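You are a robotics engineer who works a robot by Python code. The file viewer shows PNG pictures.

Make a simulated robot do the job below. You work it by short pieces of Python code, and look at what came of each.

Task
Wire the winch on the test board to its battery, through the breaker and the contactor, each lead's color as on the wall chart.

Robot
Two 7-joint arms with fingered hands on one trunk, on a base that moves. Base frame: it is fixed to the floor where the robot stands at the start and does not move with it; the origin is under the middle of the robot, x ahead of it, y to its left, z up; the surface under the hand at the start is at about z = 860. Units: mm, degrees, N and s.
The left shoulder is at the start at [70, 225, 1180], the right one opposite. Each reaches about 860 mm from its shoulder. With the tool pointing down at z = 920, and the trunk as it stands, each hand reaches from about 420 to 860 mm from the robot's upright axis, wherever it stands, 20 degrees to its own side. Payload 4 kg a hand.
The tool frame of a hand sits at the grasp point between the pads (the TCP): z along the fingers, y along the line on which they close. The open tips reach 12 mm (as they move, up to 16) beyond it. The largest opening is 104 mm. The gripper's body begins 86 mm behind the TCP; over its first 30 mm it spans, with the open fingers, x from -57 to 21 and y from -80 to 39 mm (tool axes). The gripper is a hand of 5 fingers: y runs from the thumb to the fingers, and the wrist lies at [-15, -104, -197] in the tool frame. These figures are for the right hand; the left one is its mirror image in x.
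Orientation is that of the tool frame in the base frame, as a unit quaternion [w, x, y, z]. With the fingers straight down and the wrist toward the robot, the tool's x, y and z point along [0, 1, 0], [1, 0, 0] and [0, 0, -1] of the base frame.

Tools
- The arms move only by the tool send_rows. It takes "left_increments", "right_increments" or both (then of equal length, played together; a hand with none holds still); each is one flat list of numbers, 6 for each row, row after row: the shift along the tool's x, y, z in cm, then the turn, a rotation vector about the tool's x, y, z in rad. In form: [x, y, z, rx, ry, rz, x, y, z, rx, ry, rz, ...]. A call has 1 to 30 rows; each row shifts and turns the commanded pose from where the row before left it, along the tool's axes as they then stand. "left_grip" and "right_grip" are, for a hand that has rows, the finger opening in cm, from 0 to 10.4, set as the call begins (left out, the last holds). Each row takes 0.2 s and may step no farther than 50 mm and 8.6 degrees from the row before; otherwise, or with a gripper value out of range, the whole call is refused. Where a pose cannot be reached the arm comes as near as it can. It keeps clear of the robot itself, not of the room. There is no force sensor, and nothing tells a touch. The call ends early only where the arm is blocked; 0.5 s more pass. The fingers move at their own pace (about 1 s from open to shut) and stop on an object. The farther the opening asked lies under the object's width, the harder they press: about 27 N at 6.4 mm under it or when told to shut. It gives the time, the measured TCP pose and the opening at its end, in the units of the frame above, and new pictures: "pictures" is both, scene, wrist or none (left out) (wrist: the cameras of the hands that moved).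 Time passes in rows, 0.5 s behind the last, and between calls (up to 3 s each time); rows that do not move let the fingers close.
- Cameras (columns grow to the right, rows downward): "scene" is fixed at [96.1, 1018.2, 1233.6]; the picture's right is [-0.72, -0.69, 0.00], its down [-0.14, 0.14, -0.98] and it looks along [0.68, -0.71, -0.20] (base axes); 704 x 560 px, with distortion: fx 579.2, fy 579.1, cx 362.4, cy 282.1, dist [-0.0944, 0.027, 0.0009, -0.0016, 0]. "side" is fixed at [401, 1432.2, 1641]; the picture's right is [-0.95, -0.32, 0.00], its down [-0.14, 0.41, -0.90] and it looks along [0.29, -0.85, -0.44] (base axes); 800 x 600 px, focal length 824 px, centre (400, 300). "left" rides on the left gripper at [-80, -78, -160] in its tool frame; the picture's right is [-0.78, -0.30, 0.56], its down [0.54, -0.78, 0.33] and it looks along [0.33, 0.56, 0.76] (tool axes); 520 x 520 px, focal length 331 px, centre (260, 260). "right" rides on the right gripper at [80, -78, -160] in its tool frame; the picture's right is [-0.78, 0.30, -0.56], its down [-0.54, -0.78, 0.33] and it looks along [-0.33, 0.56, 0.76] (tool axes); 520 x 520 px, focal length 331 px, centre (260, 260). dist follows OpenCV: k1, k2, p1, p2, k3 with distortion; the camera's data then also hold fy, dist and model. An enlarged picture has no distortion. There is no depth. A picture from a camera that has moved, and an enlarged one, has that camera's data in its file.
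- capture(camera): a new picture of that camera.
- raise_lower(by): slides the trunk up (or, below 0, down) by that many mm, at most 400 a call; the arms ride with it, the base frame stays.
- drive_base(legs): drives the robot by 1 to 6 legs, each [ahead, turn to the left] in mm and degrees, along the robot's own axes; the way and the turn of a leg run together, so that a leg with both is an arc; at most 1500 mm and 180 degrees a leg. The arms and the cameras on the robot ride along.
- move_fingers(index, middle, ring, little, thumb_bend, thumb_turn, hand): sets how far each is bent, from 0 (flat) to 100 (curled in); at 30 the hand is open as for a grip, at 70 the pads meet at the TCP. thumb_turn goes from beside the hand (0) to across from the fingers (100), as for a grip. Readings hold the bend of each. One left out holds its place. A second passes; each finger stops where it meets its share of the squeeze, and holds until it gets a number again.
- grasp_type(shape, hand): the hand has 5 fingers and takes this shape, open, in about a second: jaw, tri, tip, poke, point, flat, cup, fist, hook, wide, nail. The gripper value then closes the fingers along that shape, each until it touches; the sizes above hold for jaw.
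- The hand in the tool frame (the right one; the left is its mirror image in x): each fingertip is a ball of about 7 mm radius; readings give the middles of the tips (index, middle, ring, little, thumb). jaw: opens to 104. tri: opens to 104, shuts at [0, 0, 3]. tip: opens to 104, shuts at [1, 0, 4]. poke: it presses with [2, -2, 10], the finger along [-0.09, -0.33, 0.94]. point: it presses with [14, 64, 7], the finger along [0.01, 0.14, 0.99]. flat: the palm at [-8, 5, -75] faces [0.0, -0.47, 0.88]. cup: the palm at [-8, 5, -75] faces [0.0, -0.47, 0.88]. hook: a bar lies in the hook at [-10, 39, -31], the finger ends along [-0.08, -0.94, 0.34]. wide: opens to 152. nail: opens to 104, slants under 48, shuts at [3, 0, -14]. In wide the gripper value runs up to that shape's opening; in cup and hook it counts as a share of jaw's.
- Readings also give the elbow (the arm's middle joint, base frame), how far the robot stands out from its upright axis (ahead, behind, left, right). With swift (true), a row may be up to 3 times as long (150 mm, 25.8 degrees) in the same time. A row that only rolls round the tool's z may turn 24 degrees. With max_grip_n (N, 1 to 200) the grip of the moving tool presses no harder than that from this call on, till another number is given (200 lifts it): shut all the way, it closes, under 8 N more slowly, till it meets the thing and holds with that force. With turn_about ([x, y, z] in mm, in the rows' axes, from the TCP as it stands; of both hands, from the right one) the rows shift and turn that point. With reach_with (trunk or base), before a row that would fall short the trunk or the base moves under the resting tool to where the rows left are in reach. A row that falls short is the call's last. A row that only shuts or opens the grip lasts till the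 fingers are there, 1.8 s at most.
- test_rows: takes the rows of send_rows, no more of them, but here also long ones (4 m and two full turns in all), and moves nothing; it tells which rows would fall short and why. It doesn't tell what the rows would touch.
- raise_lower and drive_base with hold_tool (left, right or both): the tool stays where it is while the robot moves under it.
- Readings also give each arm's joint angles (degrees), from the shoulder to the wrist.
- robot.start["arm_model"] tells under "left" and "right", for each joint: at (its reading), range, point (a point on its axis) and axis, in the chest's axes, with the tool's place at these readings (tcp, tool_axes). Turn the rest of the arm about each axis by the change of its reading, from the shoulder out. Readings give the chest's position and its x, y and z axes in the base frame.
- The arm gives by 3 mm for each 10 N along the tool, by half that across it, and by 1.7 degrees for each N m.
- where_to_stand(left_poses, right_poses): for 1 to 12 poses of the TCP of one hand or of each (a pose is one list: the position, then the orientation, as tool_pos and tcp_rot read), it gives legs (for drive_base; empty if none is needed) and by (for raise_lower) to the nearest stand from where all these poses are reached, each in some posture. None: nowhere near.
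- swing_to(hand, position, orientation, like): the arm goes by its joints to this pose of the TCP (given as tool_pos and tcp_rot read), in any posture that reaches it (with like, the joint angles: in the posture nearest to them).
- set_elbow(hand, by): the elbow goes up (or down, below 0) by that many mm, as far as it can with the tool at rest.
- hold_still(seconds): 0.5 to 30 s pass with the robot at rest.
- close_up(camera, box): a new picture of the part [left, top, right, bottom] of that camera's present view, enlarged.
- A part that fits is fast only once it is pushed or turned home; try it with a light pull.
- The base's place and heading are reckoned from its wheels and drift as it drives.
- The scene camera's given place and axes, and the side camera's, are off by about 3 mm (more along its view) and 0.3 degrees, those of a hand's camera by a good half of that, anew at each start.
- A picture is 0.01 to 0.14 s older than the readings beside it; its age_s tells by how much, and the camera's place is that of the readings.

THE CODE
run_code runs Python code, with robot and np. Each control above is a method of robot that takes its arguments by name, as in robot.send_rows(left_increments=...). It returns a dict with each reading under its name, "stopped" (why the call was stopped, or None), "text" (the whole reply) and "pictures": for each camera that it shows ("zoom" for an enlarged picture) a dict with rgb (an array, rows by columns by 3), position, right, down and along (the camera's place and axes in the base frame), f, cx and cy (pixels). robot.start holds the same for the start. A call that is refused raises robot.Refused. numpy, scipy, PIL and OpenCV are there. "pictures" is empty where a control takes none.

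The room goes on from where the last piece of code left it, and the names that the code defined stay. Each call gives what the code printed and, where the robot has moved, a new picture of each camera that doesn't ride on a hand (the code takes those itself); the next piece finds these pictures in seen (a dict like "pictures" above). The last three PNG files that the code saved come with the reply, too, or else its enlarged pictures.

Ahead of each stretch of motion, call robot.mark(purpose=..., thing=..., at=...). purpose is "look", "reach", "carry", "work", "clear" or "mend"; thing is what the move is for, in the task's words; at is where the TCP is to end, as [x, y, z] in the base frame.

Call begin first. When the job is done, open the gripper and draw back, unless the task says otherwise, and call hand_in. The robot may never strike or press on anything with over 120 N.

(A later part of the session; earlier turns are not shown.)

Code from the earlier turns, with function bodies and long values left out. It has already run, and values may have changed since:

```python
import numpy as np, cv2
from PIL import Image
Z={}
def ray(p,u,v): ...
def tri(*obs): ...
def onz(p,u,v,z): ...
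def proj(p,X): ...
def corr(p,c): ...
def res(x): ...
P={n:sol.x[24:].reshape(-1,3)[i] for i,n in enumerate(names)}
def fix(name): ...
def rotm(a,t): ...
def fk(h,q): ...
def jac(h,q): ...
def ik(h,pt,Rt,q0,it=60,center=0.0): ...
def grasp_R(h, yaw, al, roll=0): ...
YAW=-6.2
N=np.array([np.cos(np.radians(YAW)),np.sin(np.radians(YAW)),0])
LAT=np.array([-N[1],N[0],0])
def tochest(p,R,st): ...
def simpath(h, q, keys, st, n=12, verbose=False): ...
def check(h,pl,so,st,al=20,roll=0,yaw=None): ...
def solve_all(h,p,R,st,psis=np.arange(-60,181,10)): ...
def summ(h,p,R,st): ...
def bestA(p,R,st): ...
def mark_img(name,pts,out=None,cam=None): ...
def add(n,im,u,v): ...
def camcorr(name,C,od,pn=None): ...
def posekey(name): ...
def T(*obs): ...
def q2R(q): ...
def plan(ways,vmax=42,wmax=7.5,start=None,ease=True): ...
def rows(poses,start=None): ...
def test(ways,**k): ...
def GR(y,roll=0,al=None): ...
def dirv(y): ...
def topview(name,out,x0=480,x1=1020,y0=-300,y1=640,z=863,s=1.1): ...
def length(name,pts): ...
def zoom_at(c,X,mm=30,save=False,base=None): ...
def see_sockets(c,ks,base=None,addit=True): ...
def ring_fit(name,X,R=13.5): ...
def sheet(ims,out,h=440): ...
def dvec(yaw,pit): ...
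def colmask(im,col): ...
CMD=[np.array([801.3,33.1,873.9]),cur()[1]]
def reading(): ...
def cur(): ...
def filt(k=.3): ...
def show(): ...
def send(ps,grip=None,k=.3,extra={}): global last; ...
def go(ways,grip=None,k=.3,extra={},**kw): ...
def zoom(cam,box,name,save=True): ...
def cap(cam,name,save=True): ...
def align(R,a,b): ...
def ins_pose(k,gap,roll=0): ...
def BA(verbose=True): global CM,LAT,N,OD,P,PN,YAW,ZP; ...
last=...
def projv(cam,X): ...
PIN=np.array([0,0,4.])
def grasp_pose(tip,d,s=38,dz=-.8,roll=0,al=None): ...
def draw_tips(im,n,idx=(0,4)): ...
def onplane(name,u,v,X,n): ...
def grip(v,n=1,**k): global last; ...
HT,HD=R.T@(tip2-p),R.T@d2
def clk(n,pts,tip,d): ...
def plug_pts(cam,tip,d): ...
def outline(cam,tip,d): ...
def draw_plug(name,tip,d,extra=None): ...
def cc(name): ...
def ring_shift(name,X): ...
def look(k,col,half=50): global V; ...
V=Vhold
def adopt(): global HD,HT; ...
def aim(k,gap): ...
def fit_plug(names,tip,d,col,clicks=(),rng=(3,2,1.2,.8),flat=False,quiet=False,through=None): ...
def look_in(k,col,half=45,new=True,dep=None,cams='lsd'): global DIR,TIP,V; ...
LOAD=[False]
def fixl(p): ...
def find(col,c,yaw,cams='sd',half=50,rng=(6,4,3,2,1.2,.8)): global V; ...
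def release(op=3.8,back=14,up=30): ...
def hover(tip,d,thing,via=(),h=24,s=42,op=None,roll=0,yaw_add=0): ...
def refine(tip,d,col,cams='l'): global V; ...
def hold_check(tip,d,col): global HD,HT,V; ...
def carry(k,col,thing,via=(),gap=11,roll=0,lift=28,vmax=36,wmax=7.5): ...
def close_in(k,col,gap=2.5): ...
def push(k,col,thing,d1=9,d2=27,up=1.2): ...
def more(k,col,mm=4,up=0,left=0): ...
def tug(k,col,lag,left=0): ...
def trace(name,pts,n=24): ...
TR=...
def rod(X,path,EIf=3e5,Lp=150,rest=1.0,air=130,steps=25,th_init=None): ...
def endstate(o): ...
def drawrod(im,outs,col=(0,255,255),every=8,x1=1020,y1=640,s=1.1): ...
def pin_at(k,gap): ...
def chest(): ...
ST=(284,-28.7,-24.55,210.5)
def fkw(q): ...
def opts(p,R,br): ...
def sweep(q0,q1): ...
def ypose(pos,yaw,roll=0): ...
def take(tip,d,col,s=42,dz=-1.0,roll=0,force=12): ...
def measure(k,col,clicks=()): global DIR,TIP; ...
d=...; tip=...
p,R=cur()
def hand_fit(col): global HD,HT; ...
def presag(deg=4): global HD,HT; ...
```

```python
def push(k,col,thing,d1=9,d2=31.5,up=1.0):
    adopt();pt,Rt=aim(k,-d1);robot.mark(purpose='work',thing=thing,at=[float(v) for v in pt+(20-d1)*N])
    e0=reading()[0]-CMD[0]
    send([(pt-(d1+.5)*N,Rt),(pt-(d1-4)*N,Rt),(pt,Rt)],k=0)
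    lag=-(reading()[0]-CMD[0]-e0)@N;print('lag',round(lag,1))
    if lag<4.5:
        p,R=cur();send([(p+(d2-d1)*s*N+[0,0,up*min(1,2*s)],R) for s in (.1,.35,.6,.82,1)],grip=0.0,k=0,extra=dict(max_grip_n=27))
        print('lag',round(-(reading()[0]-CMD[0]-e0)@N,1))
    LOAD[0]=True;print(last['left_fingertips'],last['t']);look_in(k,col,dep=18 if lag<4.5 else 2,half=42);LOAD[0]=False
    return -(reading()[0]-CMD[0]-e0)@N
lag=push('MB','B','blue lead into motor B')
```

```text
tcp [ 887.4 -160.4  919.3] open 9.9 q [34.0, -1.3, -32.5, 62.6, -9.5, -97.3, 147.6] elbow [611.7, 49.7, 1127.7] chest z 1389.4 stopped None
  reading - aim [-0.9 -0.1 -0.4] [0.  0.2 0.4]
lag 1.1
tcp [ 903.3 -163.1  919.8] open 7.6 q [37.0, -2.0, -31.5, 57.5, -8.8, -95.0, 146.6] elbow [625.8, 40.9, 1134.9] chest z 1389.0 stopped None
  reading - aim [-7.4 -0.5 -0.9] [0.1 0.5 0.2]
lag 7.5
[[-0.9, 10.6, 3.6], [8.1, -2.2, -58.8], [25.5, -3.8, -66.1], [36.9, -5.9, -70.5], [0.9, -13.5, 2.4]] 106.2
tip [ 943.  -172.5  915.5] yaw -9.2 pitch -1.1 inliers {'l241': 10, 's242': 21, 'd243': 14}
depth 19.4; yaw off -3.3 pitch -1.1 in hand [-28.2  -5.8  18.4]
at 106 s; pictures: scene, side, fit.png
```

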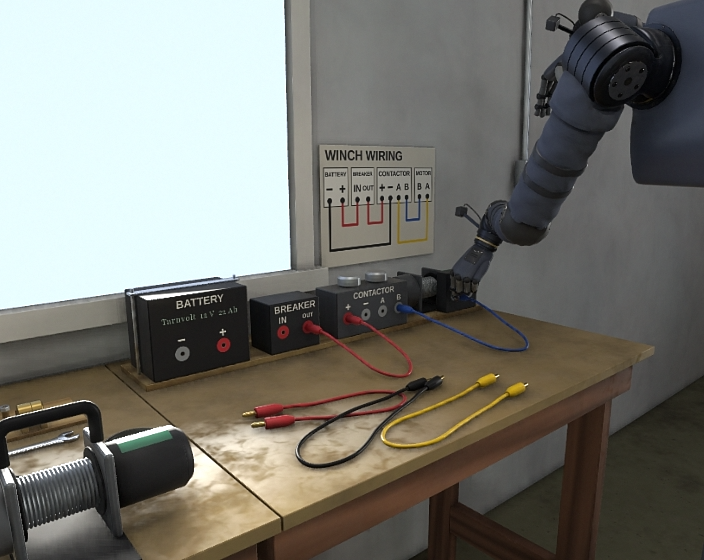

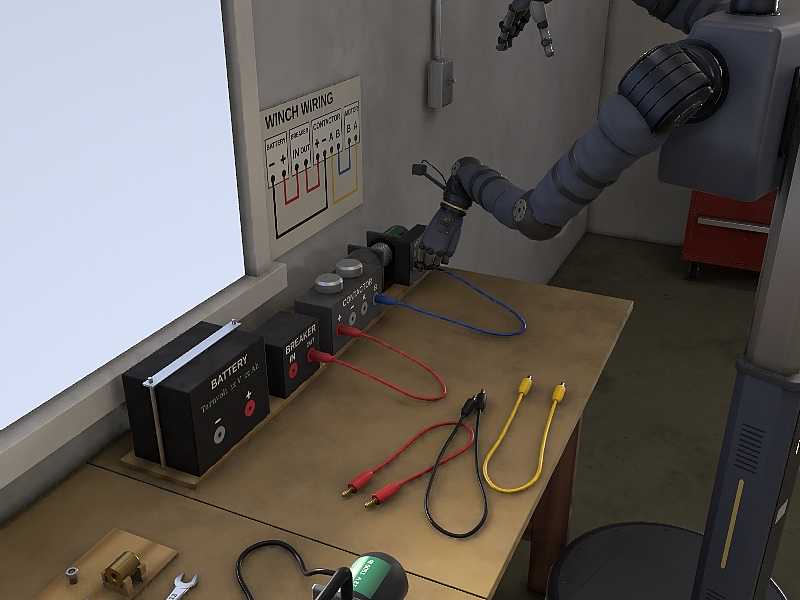

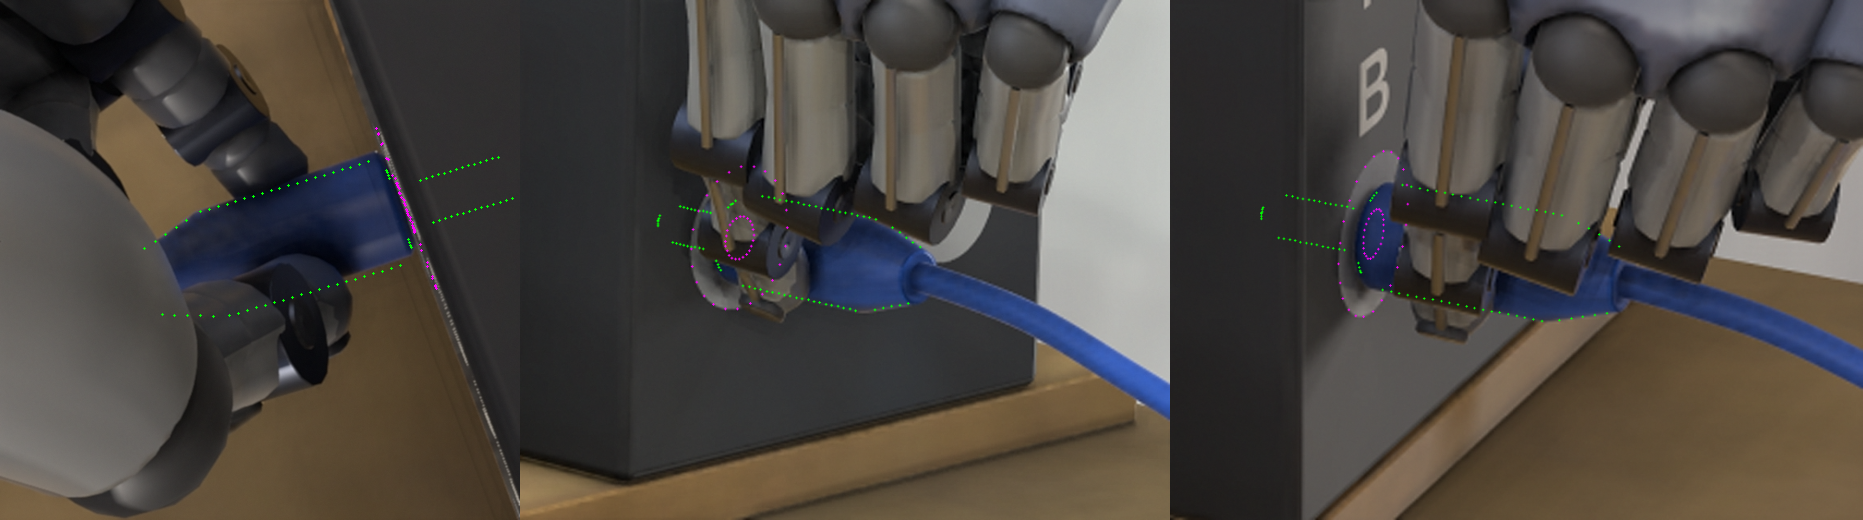

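```python
tug('MB','B',lag+.5)
print('observed tail (521,-28) yaw -127, apex y 195 at x 675')
for EIf in (2e6,3.5e6,6e6):
    for Lp in (40,120):
        o=rod(TR['B'][::-1],[((604,-108),90),((645,-68),178),(pin_at('CB',11),194)],EIf,Lp,1,steps=10);j=o[-1][:,1].argmax();print(EIf,Lp,endstate(o[-1]),np.round(o[-1][j]))
```

```text
tcp [ 900.6 -162.1  919.7] open 9.1 q [35.9, -1.7, -31.7, 59.6, -9.4, -95.6, 146.9] elbow [618.3, 43.6, 1135.1] chest z 1389.5 stopped None
  reading - aim [ 1.3 -0.7 -1. ] [-0.1 -0.1  0.3]
[[-1.0, 11.6, 5.2], [8.1, -2.2, -58.8], [24.8, -3.8, -66.3], [36.9, -5.9, -70.5], [-2.4, -15.0, 2.7]] 107.2
tip [ 943.6 -171.6  915.3] yaw -6.5 pitch -1.9 inliers {'l244': 28, 's245': 17, 'd246': 16}
depth 19.9; yaw off -0.6 pitch -1.9 in hand [-39.4  -5.2  22.7]
observed tail (521,-28) yaw -127, apex y 195 at x 675
2000000.0 40 (array([630.,  -8.]), -116) [720. 239.]
2000000.0 120 (array([627.,  -8.]), -124) [720. 238.]
3500000.0 40 (array([576., -43.]), -102) [665. 205.]
3500000.0 120 (array([574., -28.]), -107) [675. 215.]
6000000.0 40 (array([ 584., -122.]), -97) [623. 143.]
6000000.0 120 (array([565., -91.]), -103) [636. 167.]
at 107 s; pictures: scene, side, fit.png
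```

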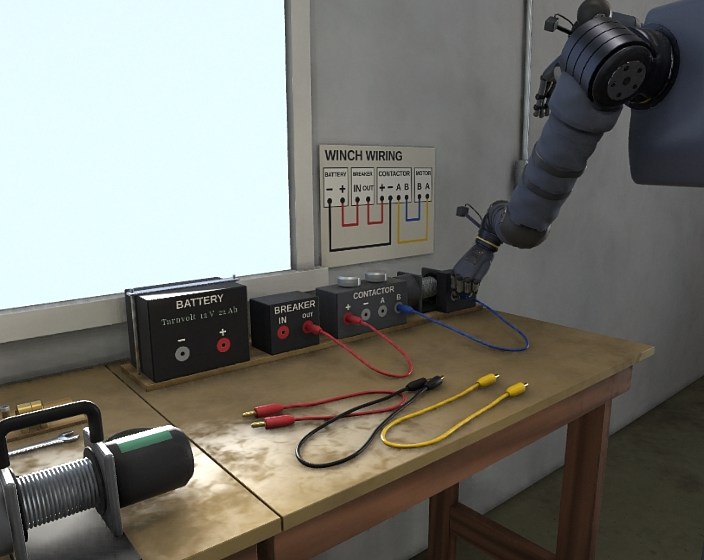

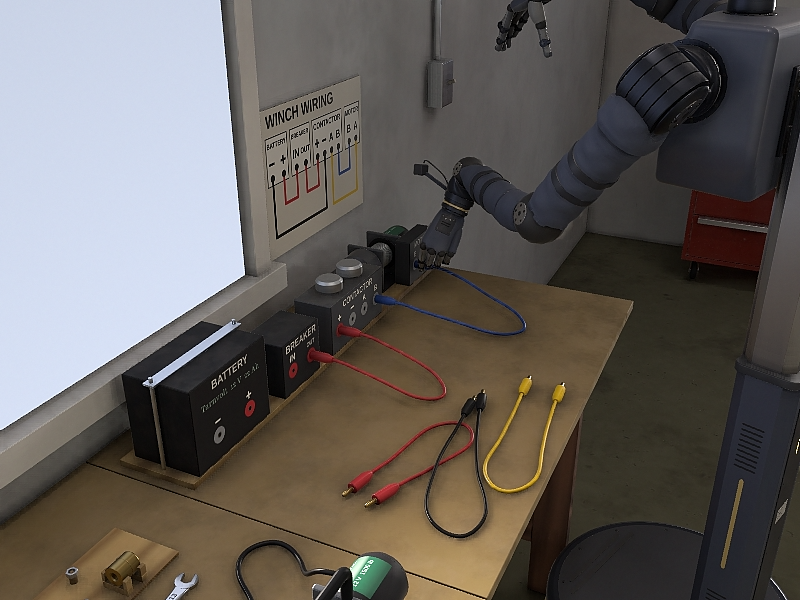

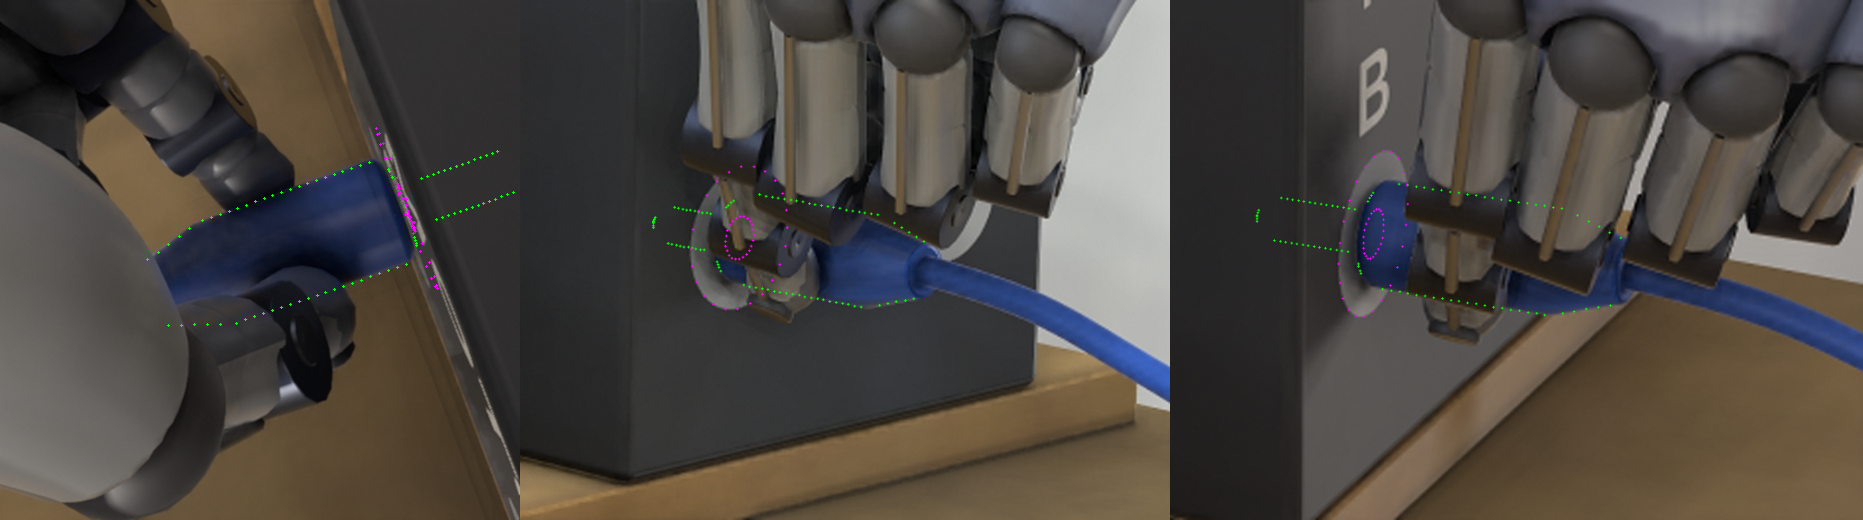

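```python
zoom('side',[200,230,660,575],'d11',save=False);base=topview('d11','top',x0=440);ims=[];E=[(pin_at('CA',25),87),(pin_at('CA',-20),87)]
for via in [[],[((690,80),20)],[((700,20),10),((810,50),45)],[((740,130),15)]]:
    im=base.copy()
    for EIf,Lp,col in((1.5e6,60,(255,0,255)),(3.5e6,120,(0,255,255))):
        o=rod(TR['Y'],via+E,EIf,Lp,1,steps=10);print(via,endstate(o[-1]),round(min((x[:,0]-.1087*x[:,1]-479).min() for x in o)));drawrod(im,o,col,every=5 if EIf>2e6 else 99)
    ims.append(im[60:,60:860])
Image.fromarray(np.vstack([np.hstack(ims[:2]),np.hstack(ims[2:])])).save('top.png')
```

```text
[] (array([492., 187.]), -145) -41
[] (array([512., 152.]), -147) -18
[((690, 80), 20)] (array([481., 173.]), -145) -50
[((690, 80), 20)] (array([502., 138.]), -146) -26
[((700, 20), 10), ((810, 50), 45)] (array([473., 172.]), -147) -59
[((700, 20), 10), ((810, 50), 45)] (array([496., 138.]), -148) -33
[((740, 130), 15)] (array([497., 190.]), -144) -36
[((740, 130), 15)] (array([519., 164.]), -148) -12
at 107 s; pictures: top.png
```

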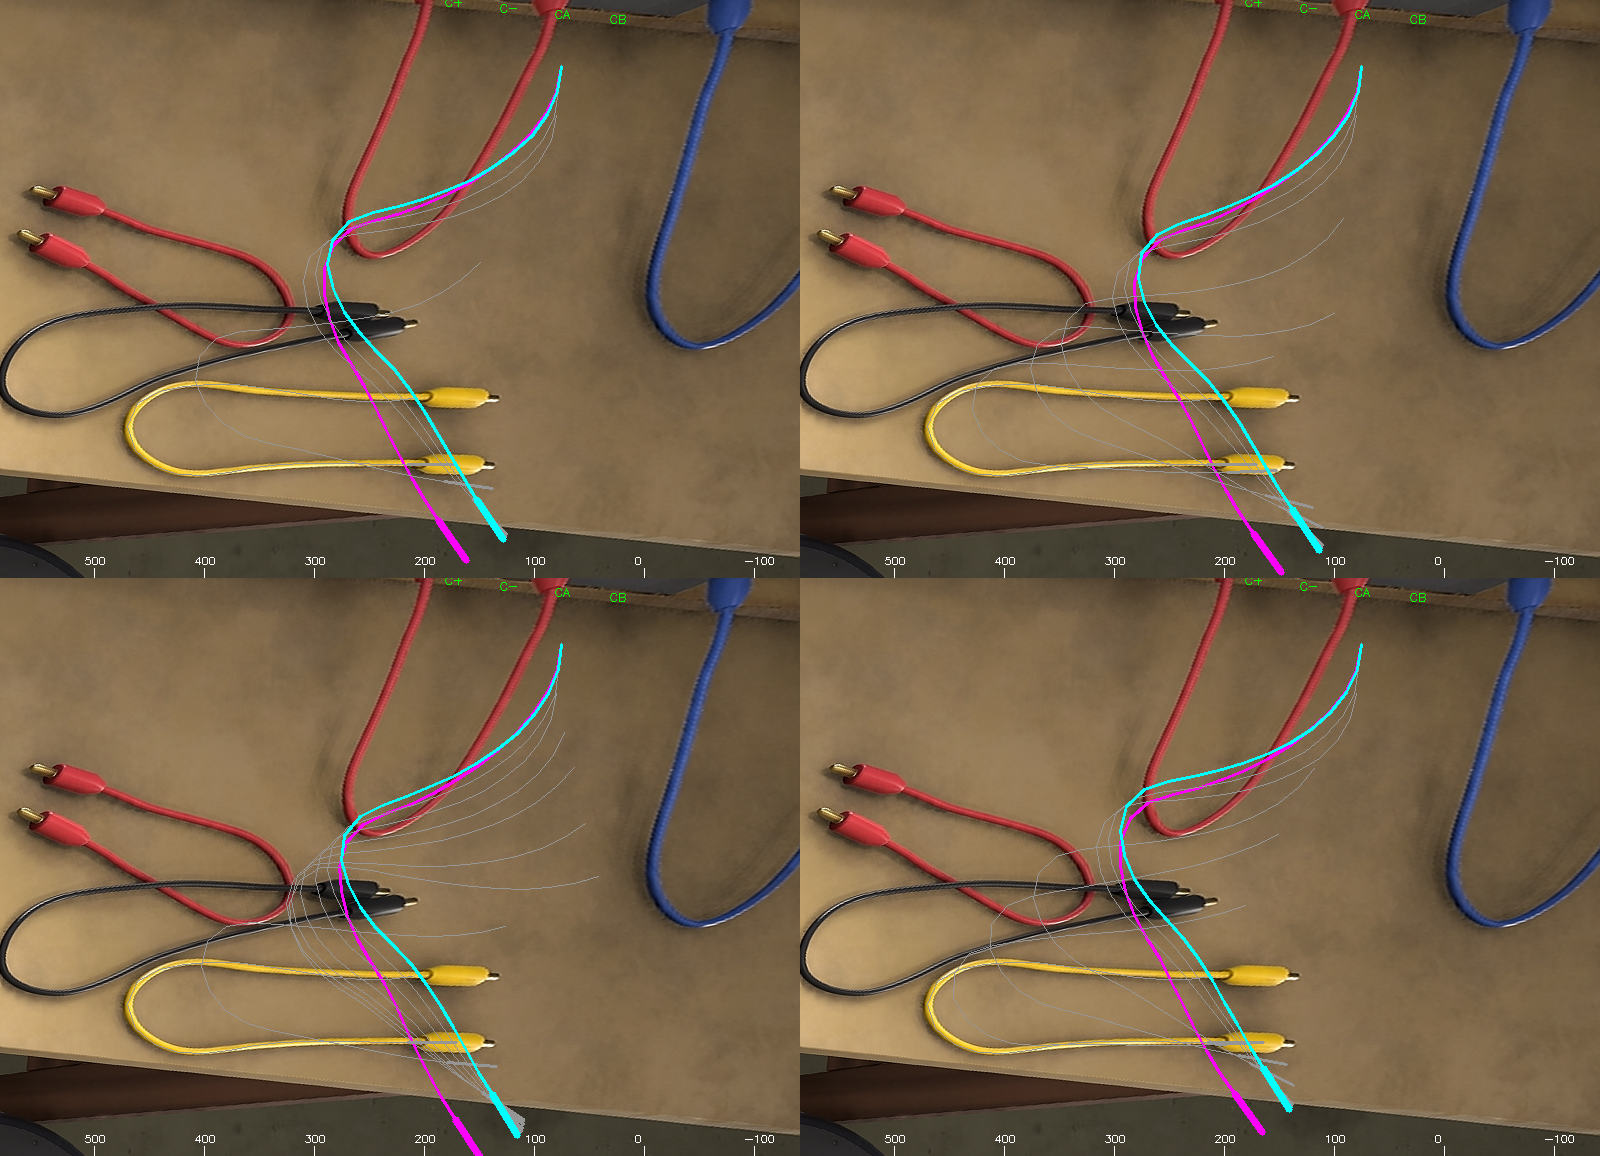

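```python
ims=[]
def tryopts(optsl,crop=(slice(60,None),slice(60,1040)),scale=.8):
    ims=[]
    for X,path in optsl:
        im=base.copy()
        for EIf,Lp,col in((1.5e6,60,(255,0,255)),(3.5e6,120,(0,255,255))):
            o=rod(X,path,EIf,Lp,1,steps=10);print(endstate(o[-1]),'edge',round(min((x[-3:,0]-.1087*x[-3:,1]-479).min() for x in o)),end=' | ');drawrod(im,o,col,every=5 if EIf>2e6 else 99)
        print();ims.append(cv2.resize(im[crop],None,fx=scale,fy=scale,interpolation=cv2.INTER_AREA))
    Image.fromarray(np.vstack([np.hstack(ims[i:i+2]) for i in range(0,len(ims),2)])).save('top.png')
EA=[(pin_at('MA',25),87),(pin_at('MA',-20),87)];EC=[(pin_at('CA',25),87),(pin_at('CA',-20),87)];Yr=TR['Y'][::-1]
tryopts([(Yr,EA),(Yr,[((580,-50),0),((720,-200),45)]+EA),(Yr,[((560,20),0),((600,-180),30)]+EA),(Yr,EC),(TR['Y'],[((640,-60),10),((780,-120),50)]+EC),(TR['Y'],[((640,20),60),((720,40),87)]+EC)])
```

```text
(array([791., 171.]), 61) edge 101 | (array([819.,  63.]), 46) edge 101 | 
(array([745., 167.]), 69) edge 101 | (array([776.,  70.]), 56) edge 101 | 
(array([730., 161.]), 70) edge 101 | (array([744.,  70.]), 63) edge 101 | 
(array([657.,  72.]), -134) edge 101 | (array([674.,  38.]), -124) edge 101 | 
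(array([431., 162.]), 179) edge -110 | (array([451.,  97.]), -160) edge -84 | 
(array([442., 144.]), -152) edge -89 | (array([459.,  73.]), -148) edge -64 |
at 107 s; pictures: top.png
```

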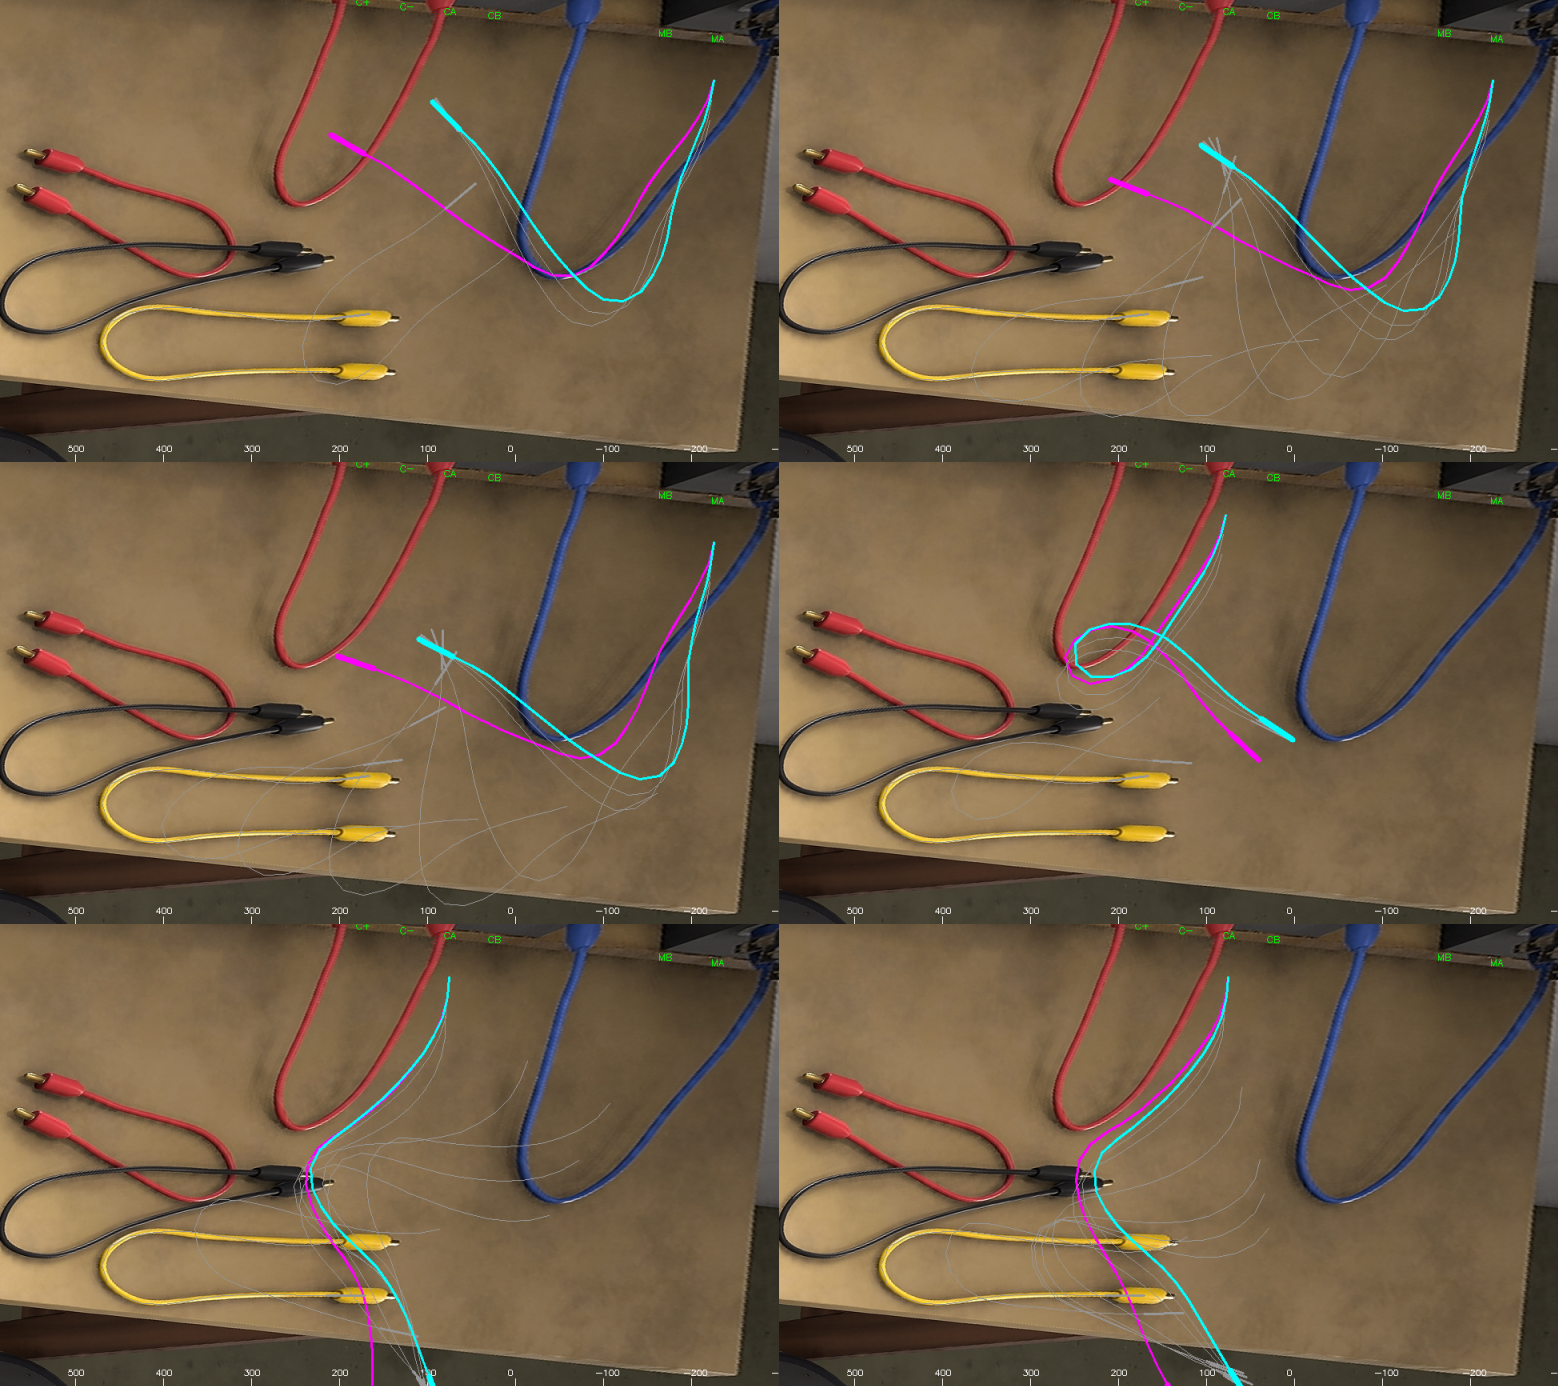

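```python
zoom('left',[150,190,330,370],'l40');zoom('left',[150,190,330,370],'l41',False)
print(Z['l40']['f'])
for ro in(-20,-14,-8):
    for a_ in (17,21):
        o=[x for x in solve_all('left',P['MA']-10*N+[0,0,4],GR(YAW,ro,a_),ST,psis=np.arange(0,121,15)) if x[2][5]<0]
        print(ro,a_,[(int(x[0]),int(x[1])) for x in o], np.round(o[len(o)//2][2]) if o else None)
```

```text
957.1
-20 17 [(0, 5), (15, 10), (30, 14), (45, 17), (60, 14), (75, 10), (90, 7), (105, 4), (120, 3)] [ 55.  -3. -65.  37.  27. -85. 157.]
-20 21 [(0, 5), (15, 10), (30, 14), (45, 15), (60, 10), (75, 5), (90, 1)] [ 50.  -5. -52.  41.  10. -87. 157.]
-14 17 [(0, 3), (15, 6), (30, 9), (45, 11), (60, 12), (75, 13), (90, 12), (105, 10), (120, 9)] [ 58. -10. -65.  24.  24. -85. 155.]
-14 21 [(0, 3), (15, 6), (30, 10), (45, 12), (60, 12), (75, 8), (90, 5), (105, 3), (120, 2)] [ 56.  -8. -66.  30.  21. -86. 160.]
-8 17 [] None
-8 21 [] None
at 107 s; pictures: l40.png
```

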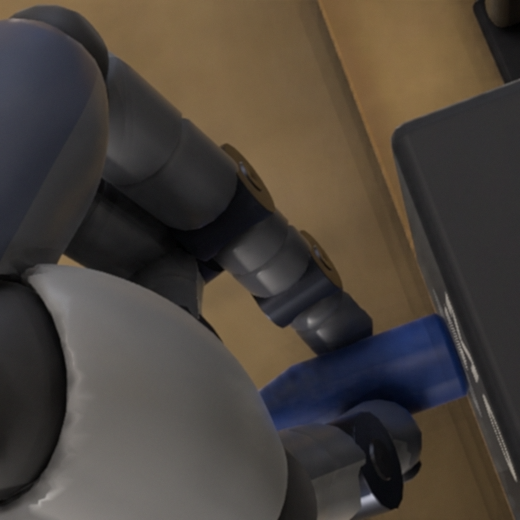

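```python
p,R=reading();ex=R[:,0]
def joint(hand_uv,other):
    A=np.zeros((3,3));b=np.zeros(3)
    for (c,dd),off in [(ray(cc('l40'),*hand_uv),-9.3)]+[(ray(cc(n),u,v),o) for n,u,v,o in other]:
        M=np.eye(3)-np.outer(dd,dd);A+=M;b+=M@(c-off*ex)
    X=np.linalg.solve(A,b);return R.T@(X-p),np.array([(X-P['MB'])@N,(X-P['MB'])@LAT,X[2]-P['MB'][2]])
print('PIP',joint((251,177),[('d246',(1456-1170)*600/520,205*600/520,0),('s245',(722-520)*563/520,146*563/520,0)]))
print('DIP',joint((321,260),[('s245',(795-520)*563/520,240*563/520,9.3)]))
for nm_,ss,dd_ in(('middle',(812,216),(1545,258)),('ring',(922,215),(1668,255)),('little',(1020,183),(1790,218))):
    X,e=T(('s245',(ss[0]-520)*563/520,ss[1]*563/520),('d246',(dd_[0]-1170)*600/520,dd_[1]*600/520));print(nm_,R.T@(X-p),np.array([(X-P['MB'])@N,(X-P['MB'])@LAT,X[2]-P['MB'][2]]),e)
```

```text
PIP (array([ -4.6,  27.3, -34.4]), array([-33.2,  41. ,  27.5]))
DIP (array([ -2.1,  16.7, -14.4]), array([-27.8,  25.1,  12.2]))
middle [ 10.   21.2 -24.5] [-42.9  30.3  15.6] [0.1, 0.1]
ring [ 27.4  13.7 -30. ] [-60.7  22.2  17. ] [0.9, 0.9]
little [ 42.6   8.6 -43.5] [-79.7  18.8  25.4] [1.0, 1.0]
at 107 s; pictures: none, as the robot has not moved
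```

```python
tip,d=find('Y',(543,182),-92)
pg,Rg=grasp_pose(tip,d,s=42);opts(pg,Rg,-1)
p,R=cur();r=test([(p-14*N+[0,0,30],R),(pg+[0,0,50],Rg),(pg,Rg)],vmax=40)
if 'every row' in r['text']:
    release();ok=hover(tip,d,"yellow lead's first plug")
    if ok:
        look_in('MB','B',dep=20,cams='sd');Image.open('fit.png').save('b.png');tip,d=refine(tip,d,'Y')
```

```text
tip [540.5 150.8 869.9] yaw -92.2 pitch -0.0 inliers {'s247': 67, 'd248': 62}
  psi 40 m 10 [-55 -12  36 116  74 -45 -41] [ 183.  204. 1191.]
  psi 60 m 2 [-64   3  24 116  78 -28 -33] [ 190.  287. 1227.]
  psi 140 m 5 [-60  66 -29 116 -75 -41 161] [ 461.  466. 1304.]
17 every row is in reach
left fingertips at the last pose, as now bent (base frame): [[552.0, 190.0, 869.0], [541.0, 226.0, 923.0], [539.0, 244.0, 922.0], [538.0, 257.0, 921.0], [526.0, 191.0, 871.0]]
tcp [ 884.3 -160.2  951.1] open 38.8 q [34.3, -0.1, -32.9, 69.2, -8.4, -103.0, 146.6] elbow [617.4, 53.8, 1127.7] chest z 1389.7 stopped None
  reading - aim [-1.1 -0.2  0.4] [-0.3 -0.1  0.2]
tcp [542.4 195.4 897.4] open 38.8 q [-44.1, 77.9, -53.1, 120.5, -70.6, -53.7, 165.2] elbow [529.7, 459.6, 1319.6] chest z 1390.2 stopped None
  reading - aim [0.2 1.  0.8] [0.1 0.1 0.1]
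tip [ 942.9 -172.1  915.4] yaw -7.8 pitch -1.8 inliers {'s249': 42, 'd250': 50}
depth 19.2; yaw off -1.9 pitch -1.8 in hand [-326.4  414.2  131.3]
tip [540.1 151.4 869.8] yaw -91.9 pitch -0.0 inliers {'l251': 85}
moved by [-0.4  0.6 -0.1]
at 113 s; pictures: scene, side, b.png, fit.png
```

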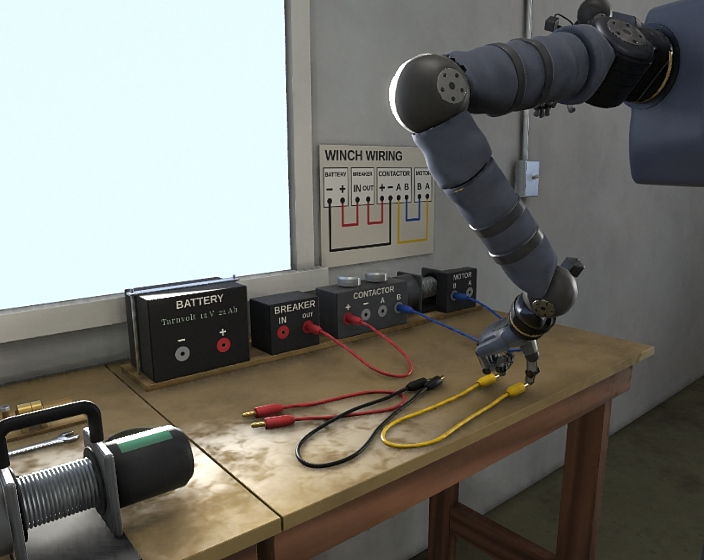

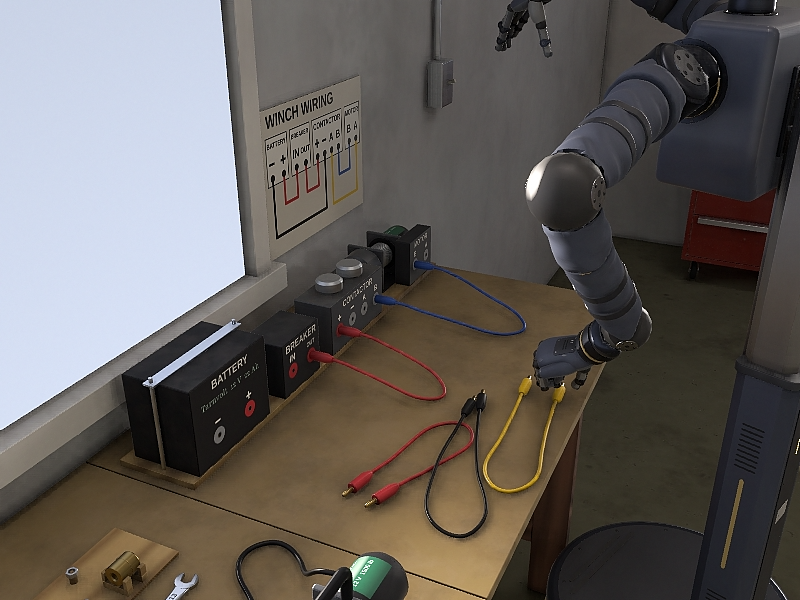

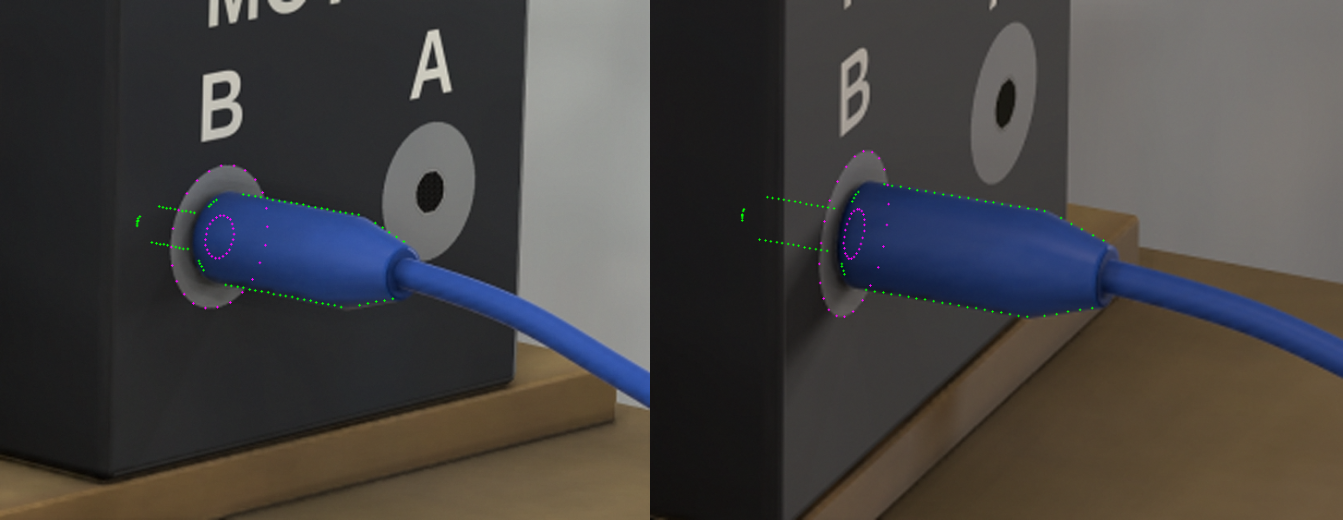

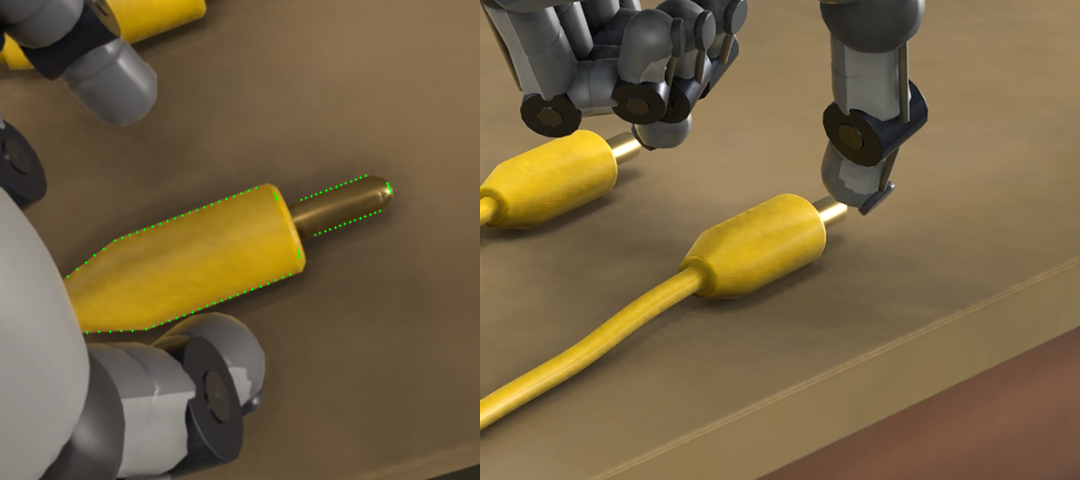

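```python
def take(tip,d,col,s=42,dz=-.7,roll=0,force=12):
    pg,Rg=grasp_pose(tip,d,s=s,dz=dz,roll=roll)
    go([(pg,Rg)],vmax=12,k=.2);p,R=cur()
    send([(p,R),(p+[0,0,.5],R),(p+[0,0,1.0],R),(p+[0,0,1.4],R)],grip=0.0,k=.15,extra=dict(max_grip_n=force));hold_check(tip,d,col);hand_fit(col)
take(tip,d,'Y')
```

```text
tcp [543.  193.5 874.1] open 38.8 q [-42.1, 73.4, -52.8, 115.8, -71.4, -50.6, 165.0] elbow [512.5, 455.3, 1298.0] chest z 1390.1 stopped None
  reading - aim [ 1.5 -1.6  1.4] [ 0.   0.  -0.2]
tcp [543.5 194.7 875. ] open 8.2 q [-42.2, 73.8, -52.8, 116.0, -71.4, -50.7, 165.1] elbow [511.2, 457.6, 1300.7] chest z 1390.1 stopped None
  reading - aim [ 1.7 -0.   0.6] [ 0.   0.  -0.1]
[[-1.2, 11.0, 5.3], [9.1, -2.8, -54.5], [24.1, -6.4, -61.7], [35.8, -7.6, -68.8], [0.2, -14.4, 3.4]] [65.0, 97.0, 100.0, 100.0, 65.0, 100.0] 116.5
tip [538.4 151.2 869.8] yaw -93.9 pitch -0.0 inliers {'l253': 59}
in hand [-37.5  -2.2  22.7] [-90.6  -3.4  42.2]
tip [538.4 151.7 868.9] yaw -94.4 pitch -2.6 inliers {'l253': 60, 's254': 30, 'd255': 15}
in hand [-36.7  -2.2  23.3] [-88.5  -4.2  46.3]
at 117 s; pictures: scene, side, fit.png
```

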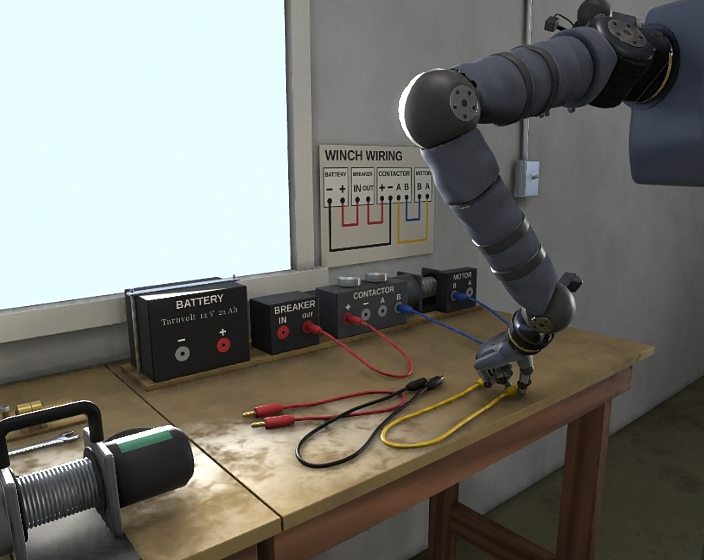

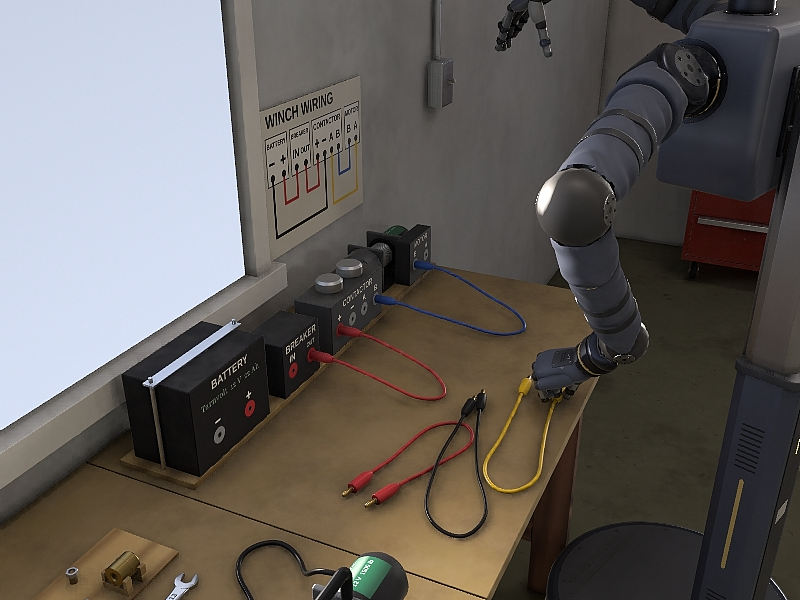

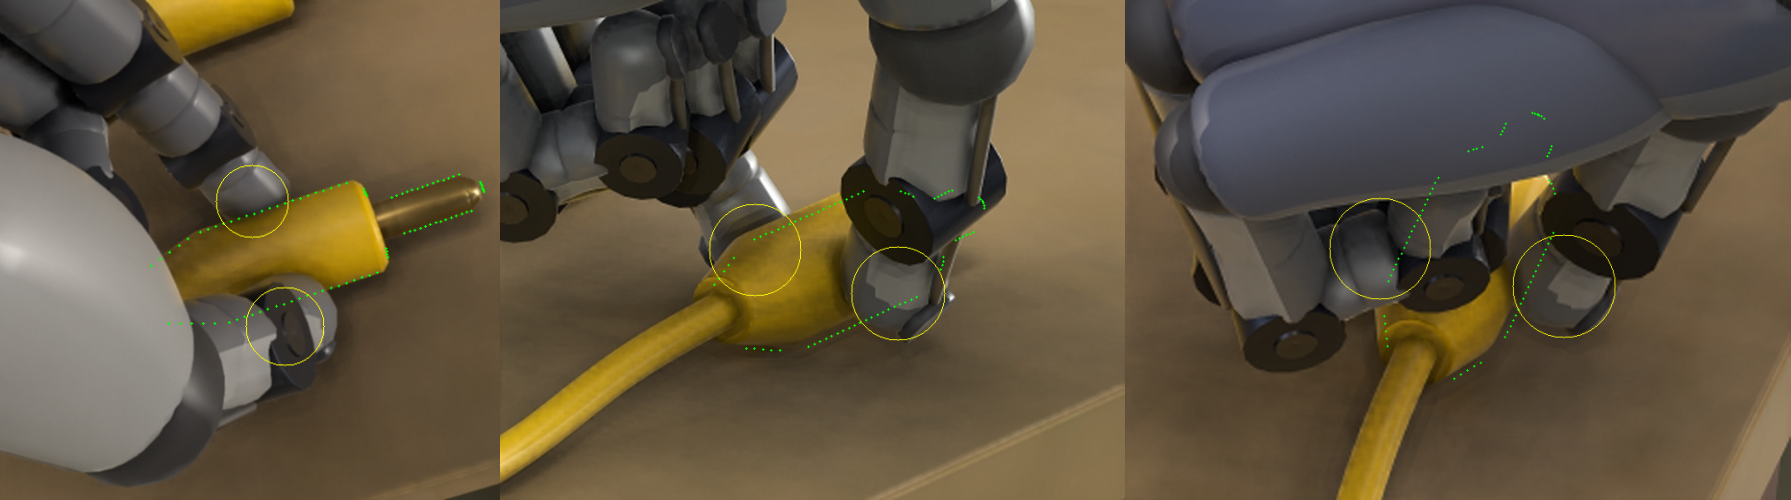

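```python
HT=np.array([-38.3,-3.2,21.5]);HD=np.array([-.905,-.04,.423]);HD/=np.linalg.norm(HD);presag(4.5)
via=[ypose((585,-50,935),-92),ypose((720,-200,945),-48,-14)]
p,R=cur();pe,Re=ins_pose('MA',-32,-24);pt,Rt=ins_pose('MA',11,-24)
r=test([(p+[0,0,28],R)]+via+[(pt,Rt),(pe,Re)],vmax=40,wmax=8)
if 'every row' in r['text']:
    ok=carry('MA','Y','yellow lead to motor A',via=via,roll=-24,lift=28,wmax=8,vmax=38)
    zoom('side',[200,230,660,575],'d11',save=False);topview('d11','top',x0=440)
```

```text
22 every row is in reach
left fingertips at the last pose, as now bent (base frame): [[910.0, -217.0, 911.0], [881.0, -207.0, 964.0], [864.0, -208.0, 968.0], [851.0, -207.0, 969.0], [907.0, -239.0, 922.0]]
22 rows
tcp [ 864.2 -221.1  919.2] open 8.3 q [37.1, -4.6, -37.8, 58.5, -2.6, -94.1, 154.4] elbow [616.1, 23.6, 1138.1] chest z 1390.2 stopped None
  reading - aim [ 0.6 -0.2  0.8] [-0.  -0.  -0.1]
[[-0.8, 10.9, 3.4], [9.1, -2.0, -58.1], [24.4, -4.0, -65.5], [36.9, -6.0, -70.7], [0.2, -14.4, 3.4]] 121.3
ring shifts [([-1.1, -0.3], 0.5), ([0.0, -0.1], 0.59), ([0.0, 0.0], 0.41)]
tip [ 904.7 -231.2  913.4] yaw -7.3 pitch -1.9 inliers {'l256': 50, 's257': 40, 'd258': 50}
tip to socket: along -12.7 left -3.4 up -2.5; yaw off -1.4 pitch -1.9 in hand [-36.4  -5.   21.4] [-92.   -4.9  38.8]
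at 121 s; pictures: scene, side, fit.png, top.png
```

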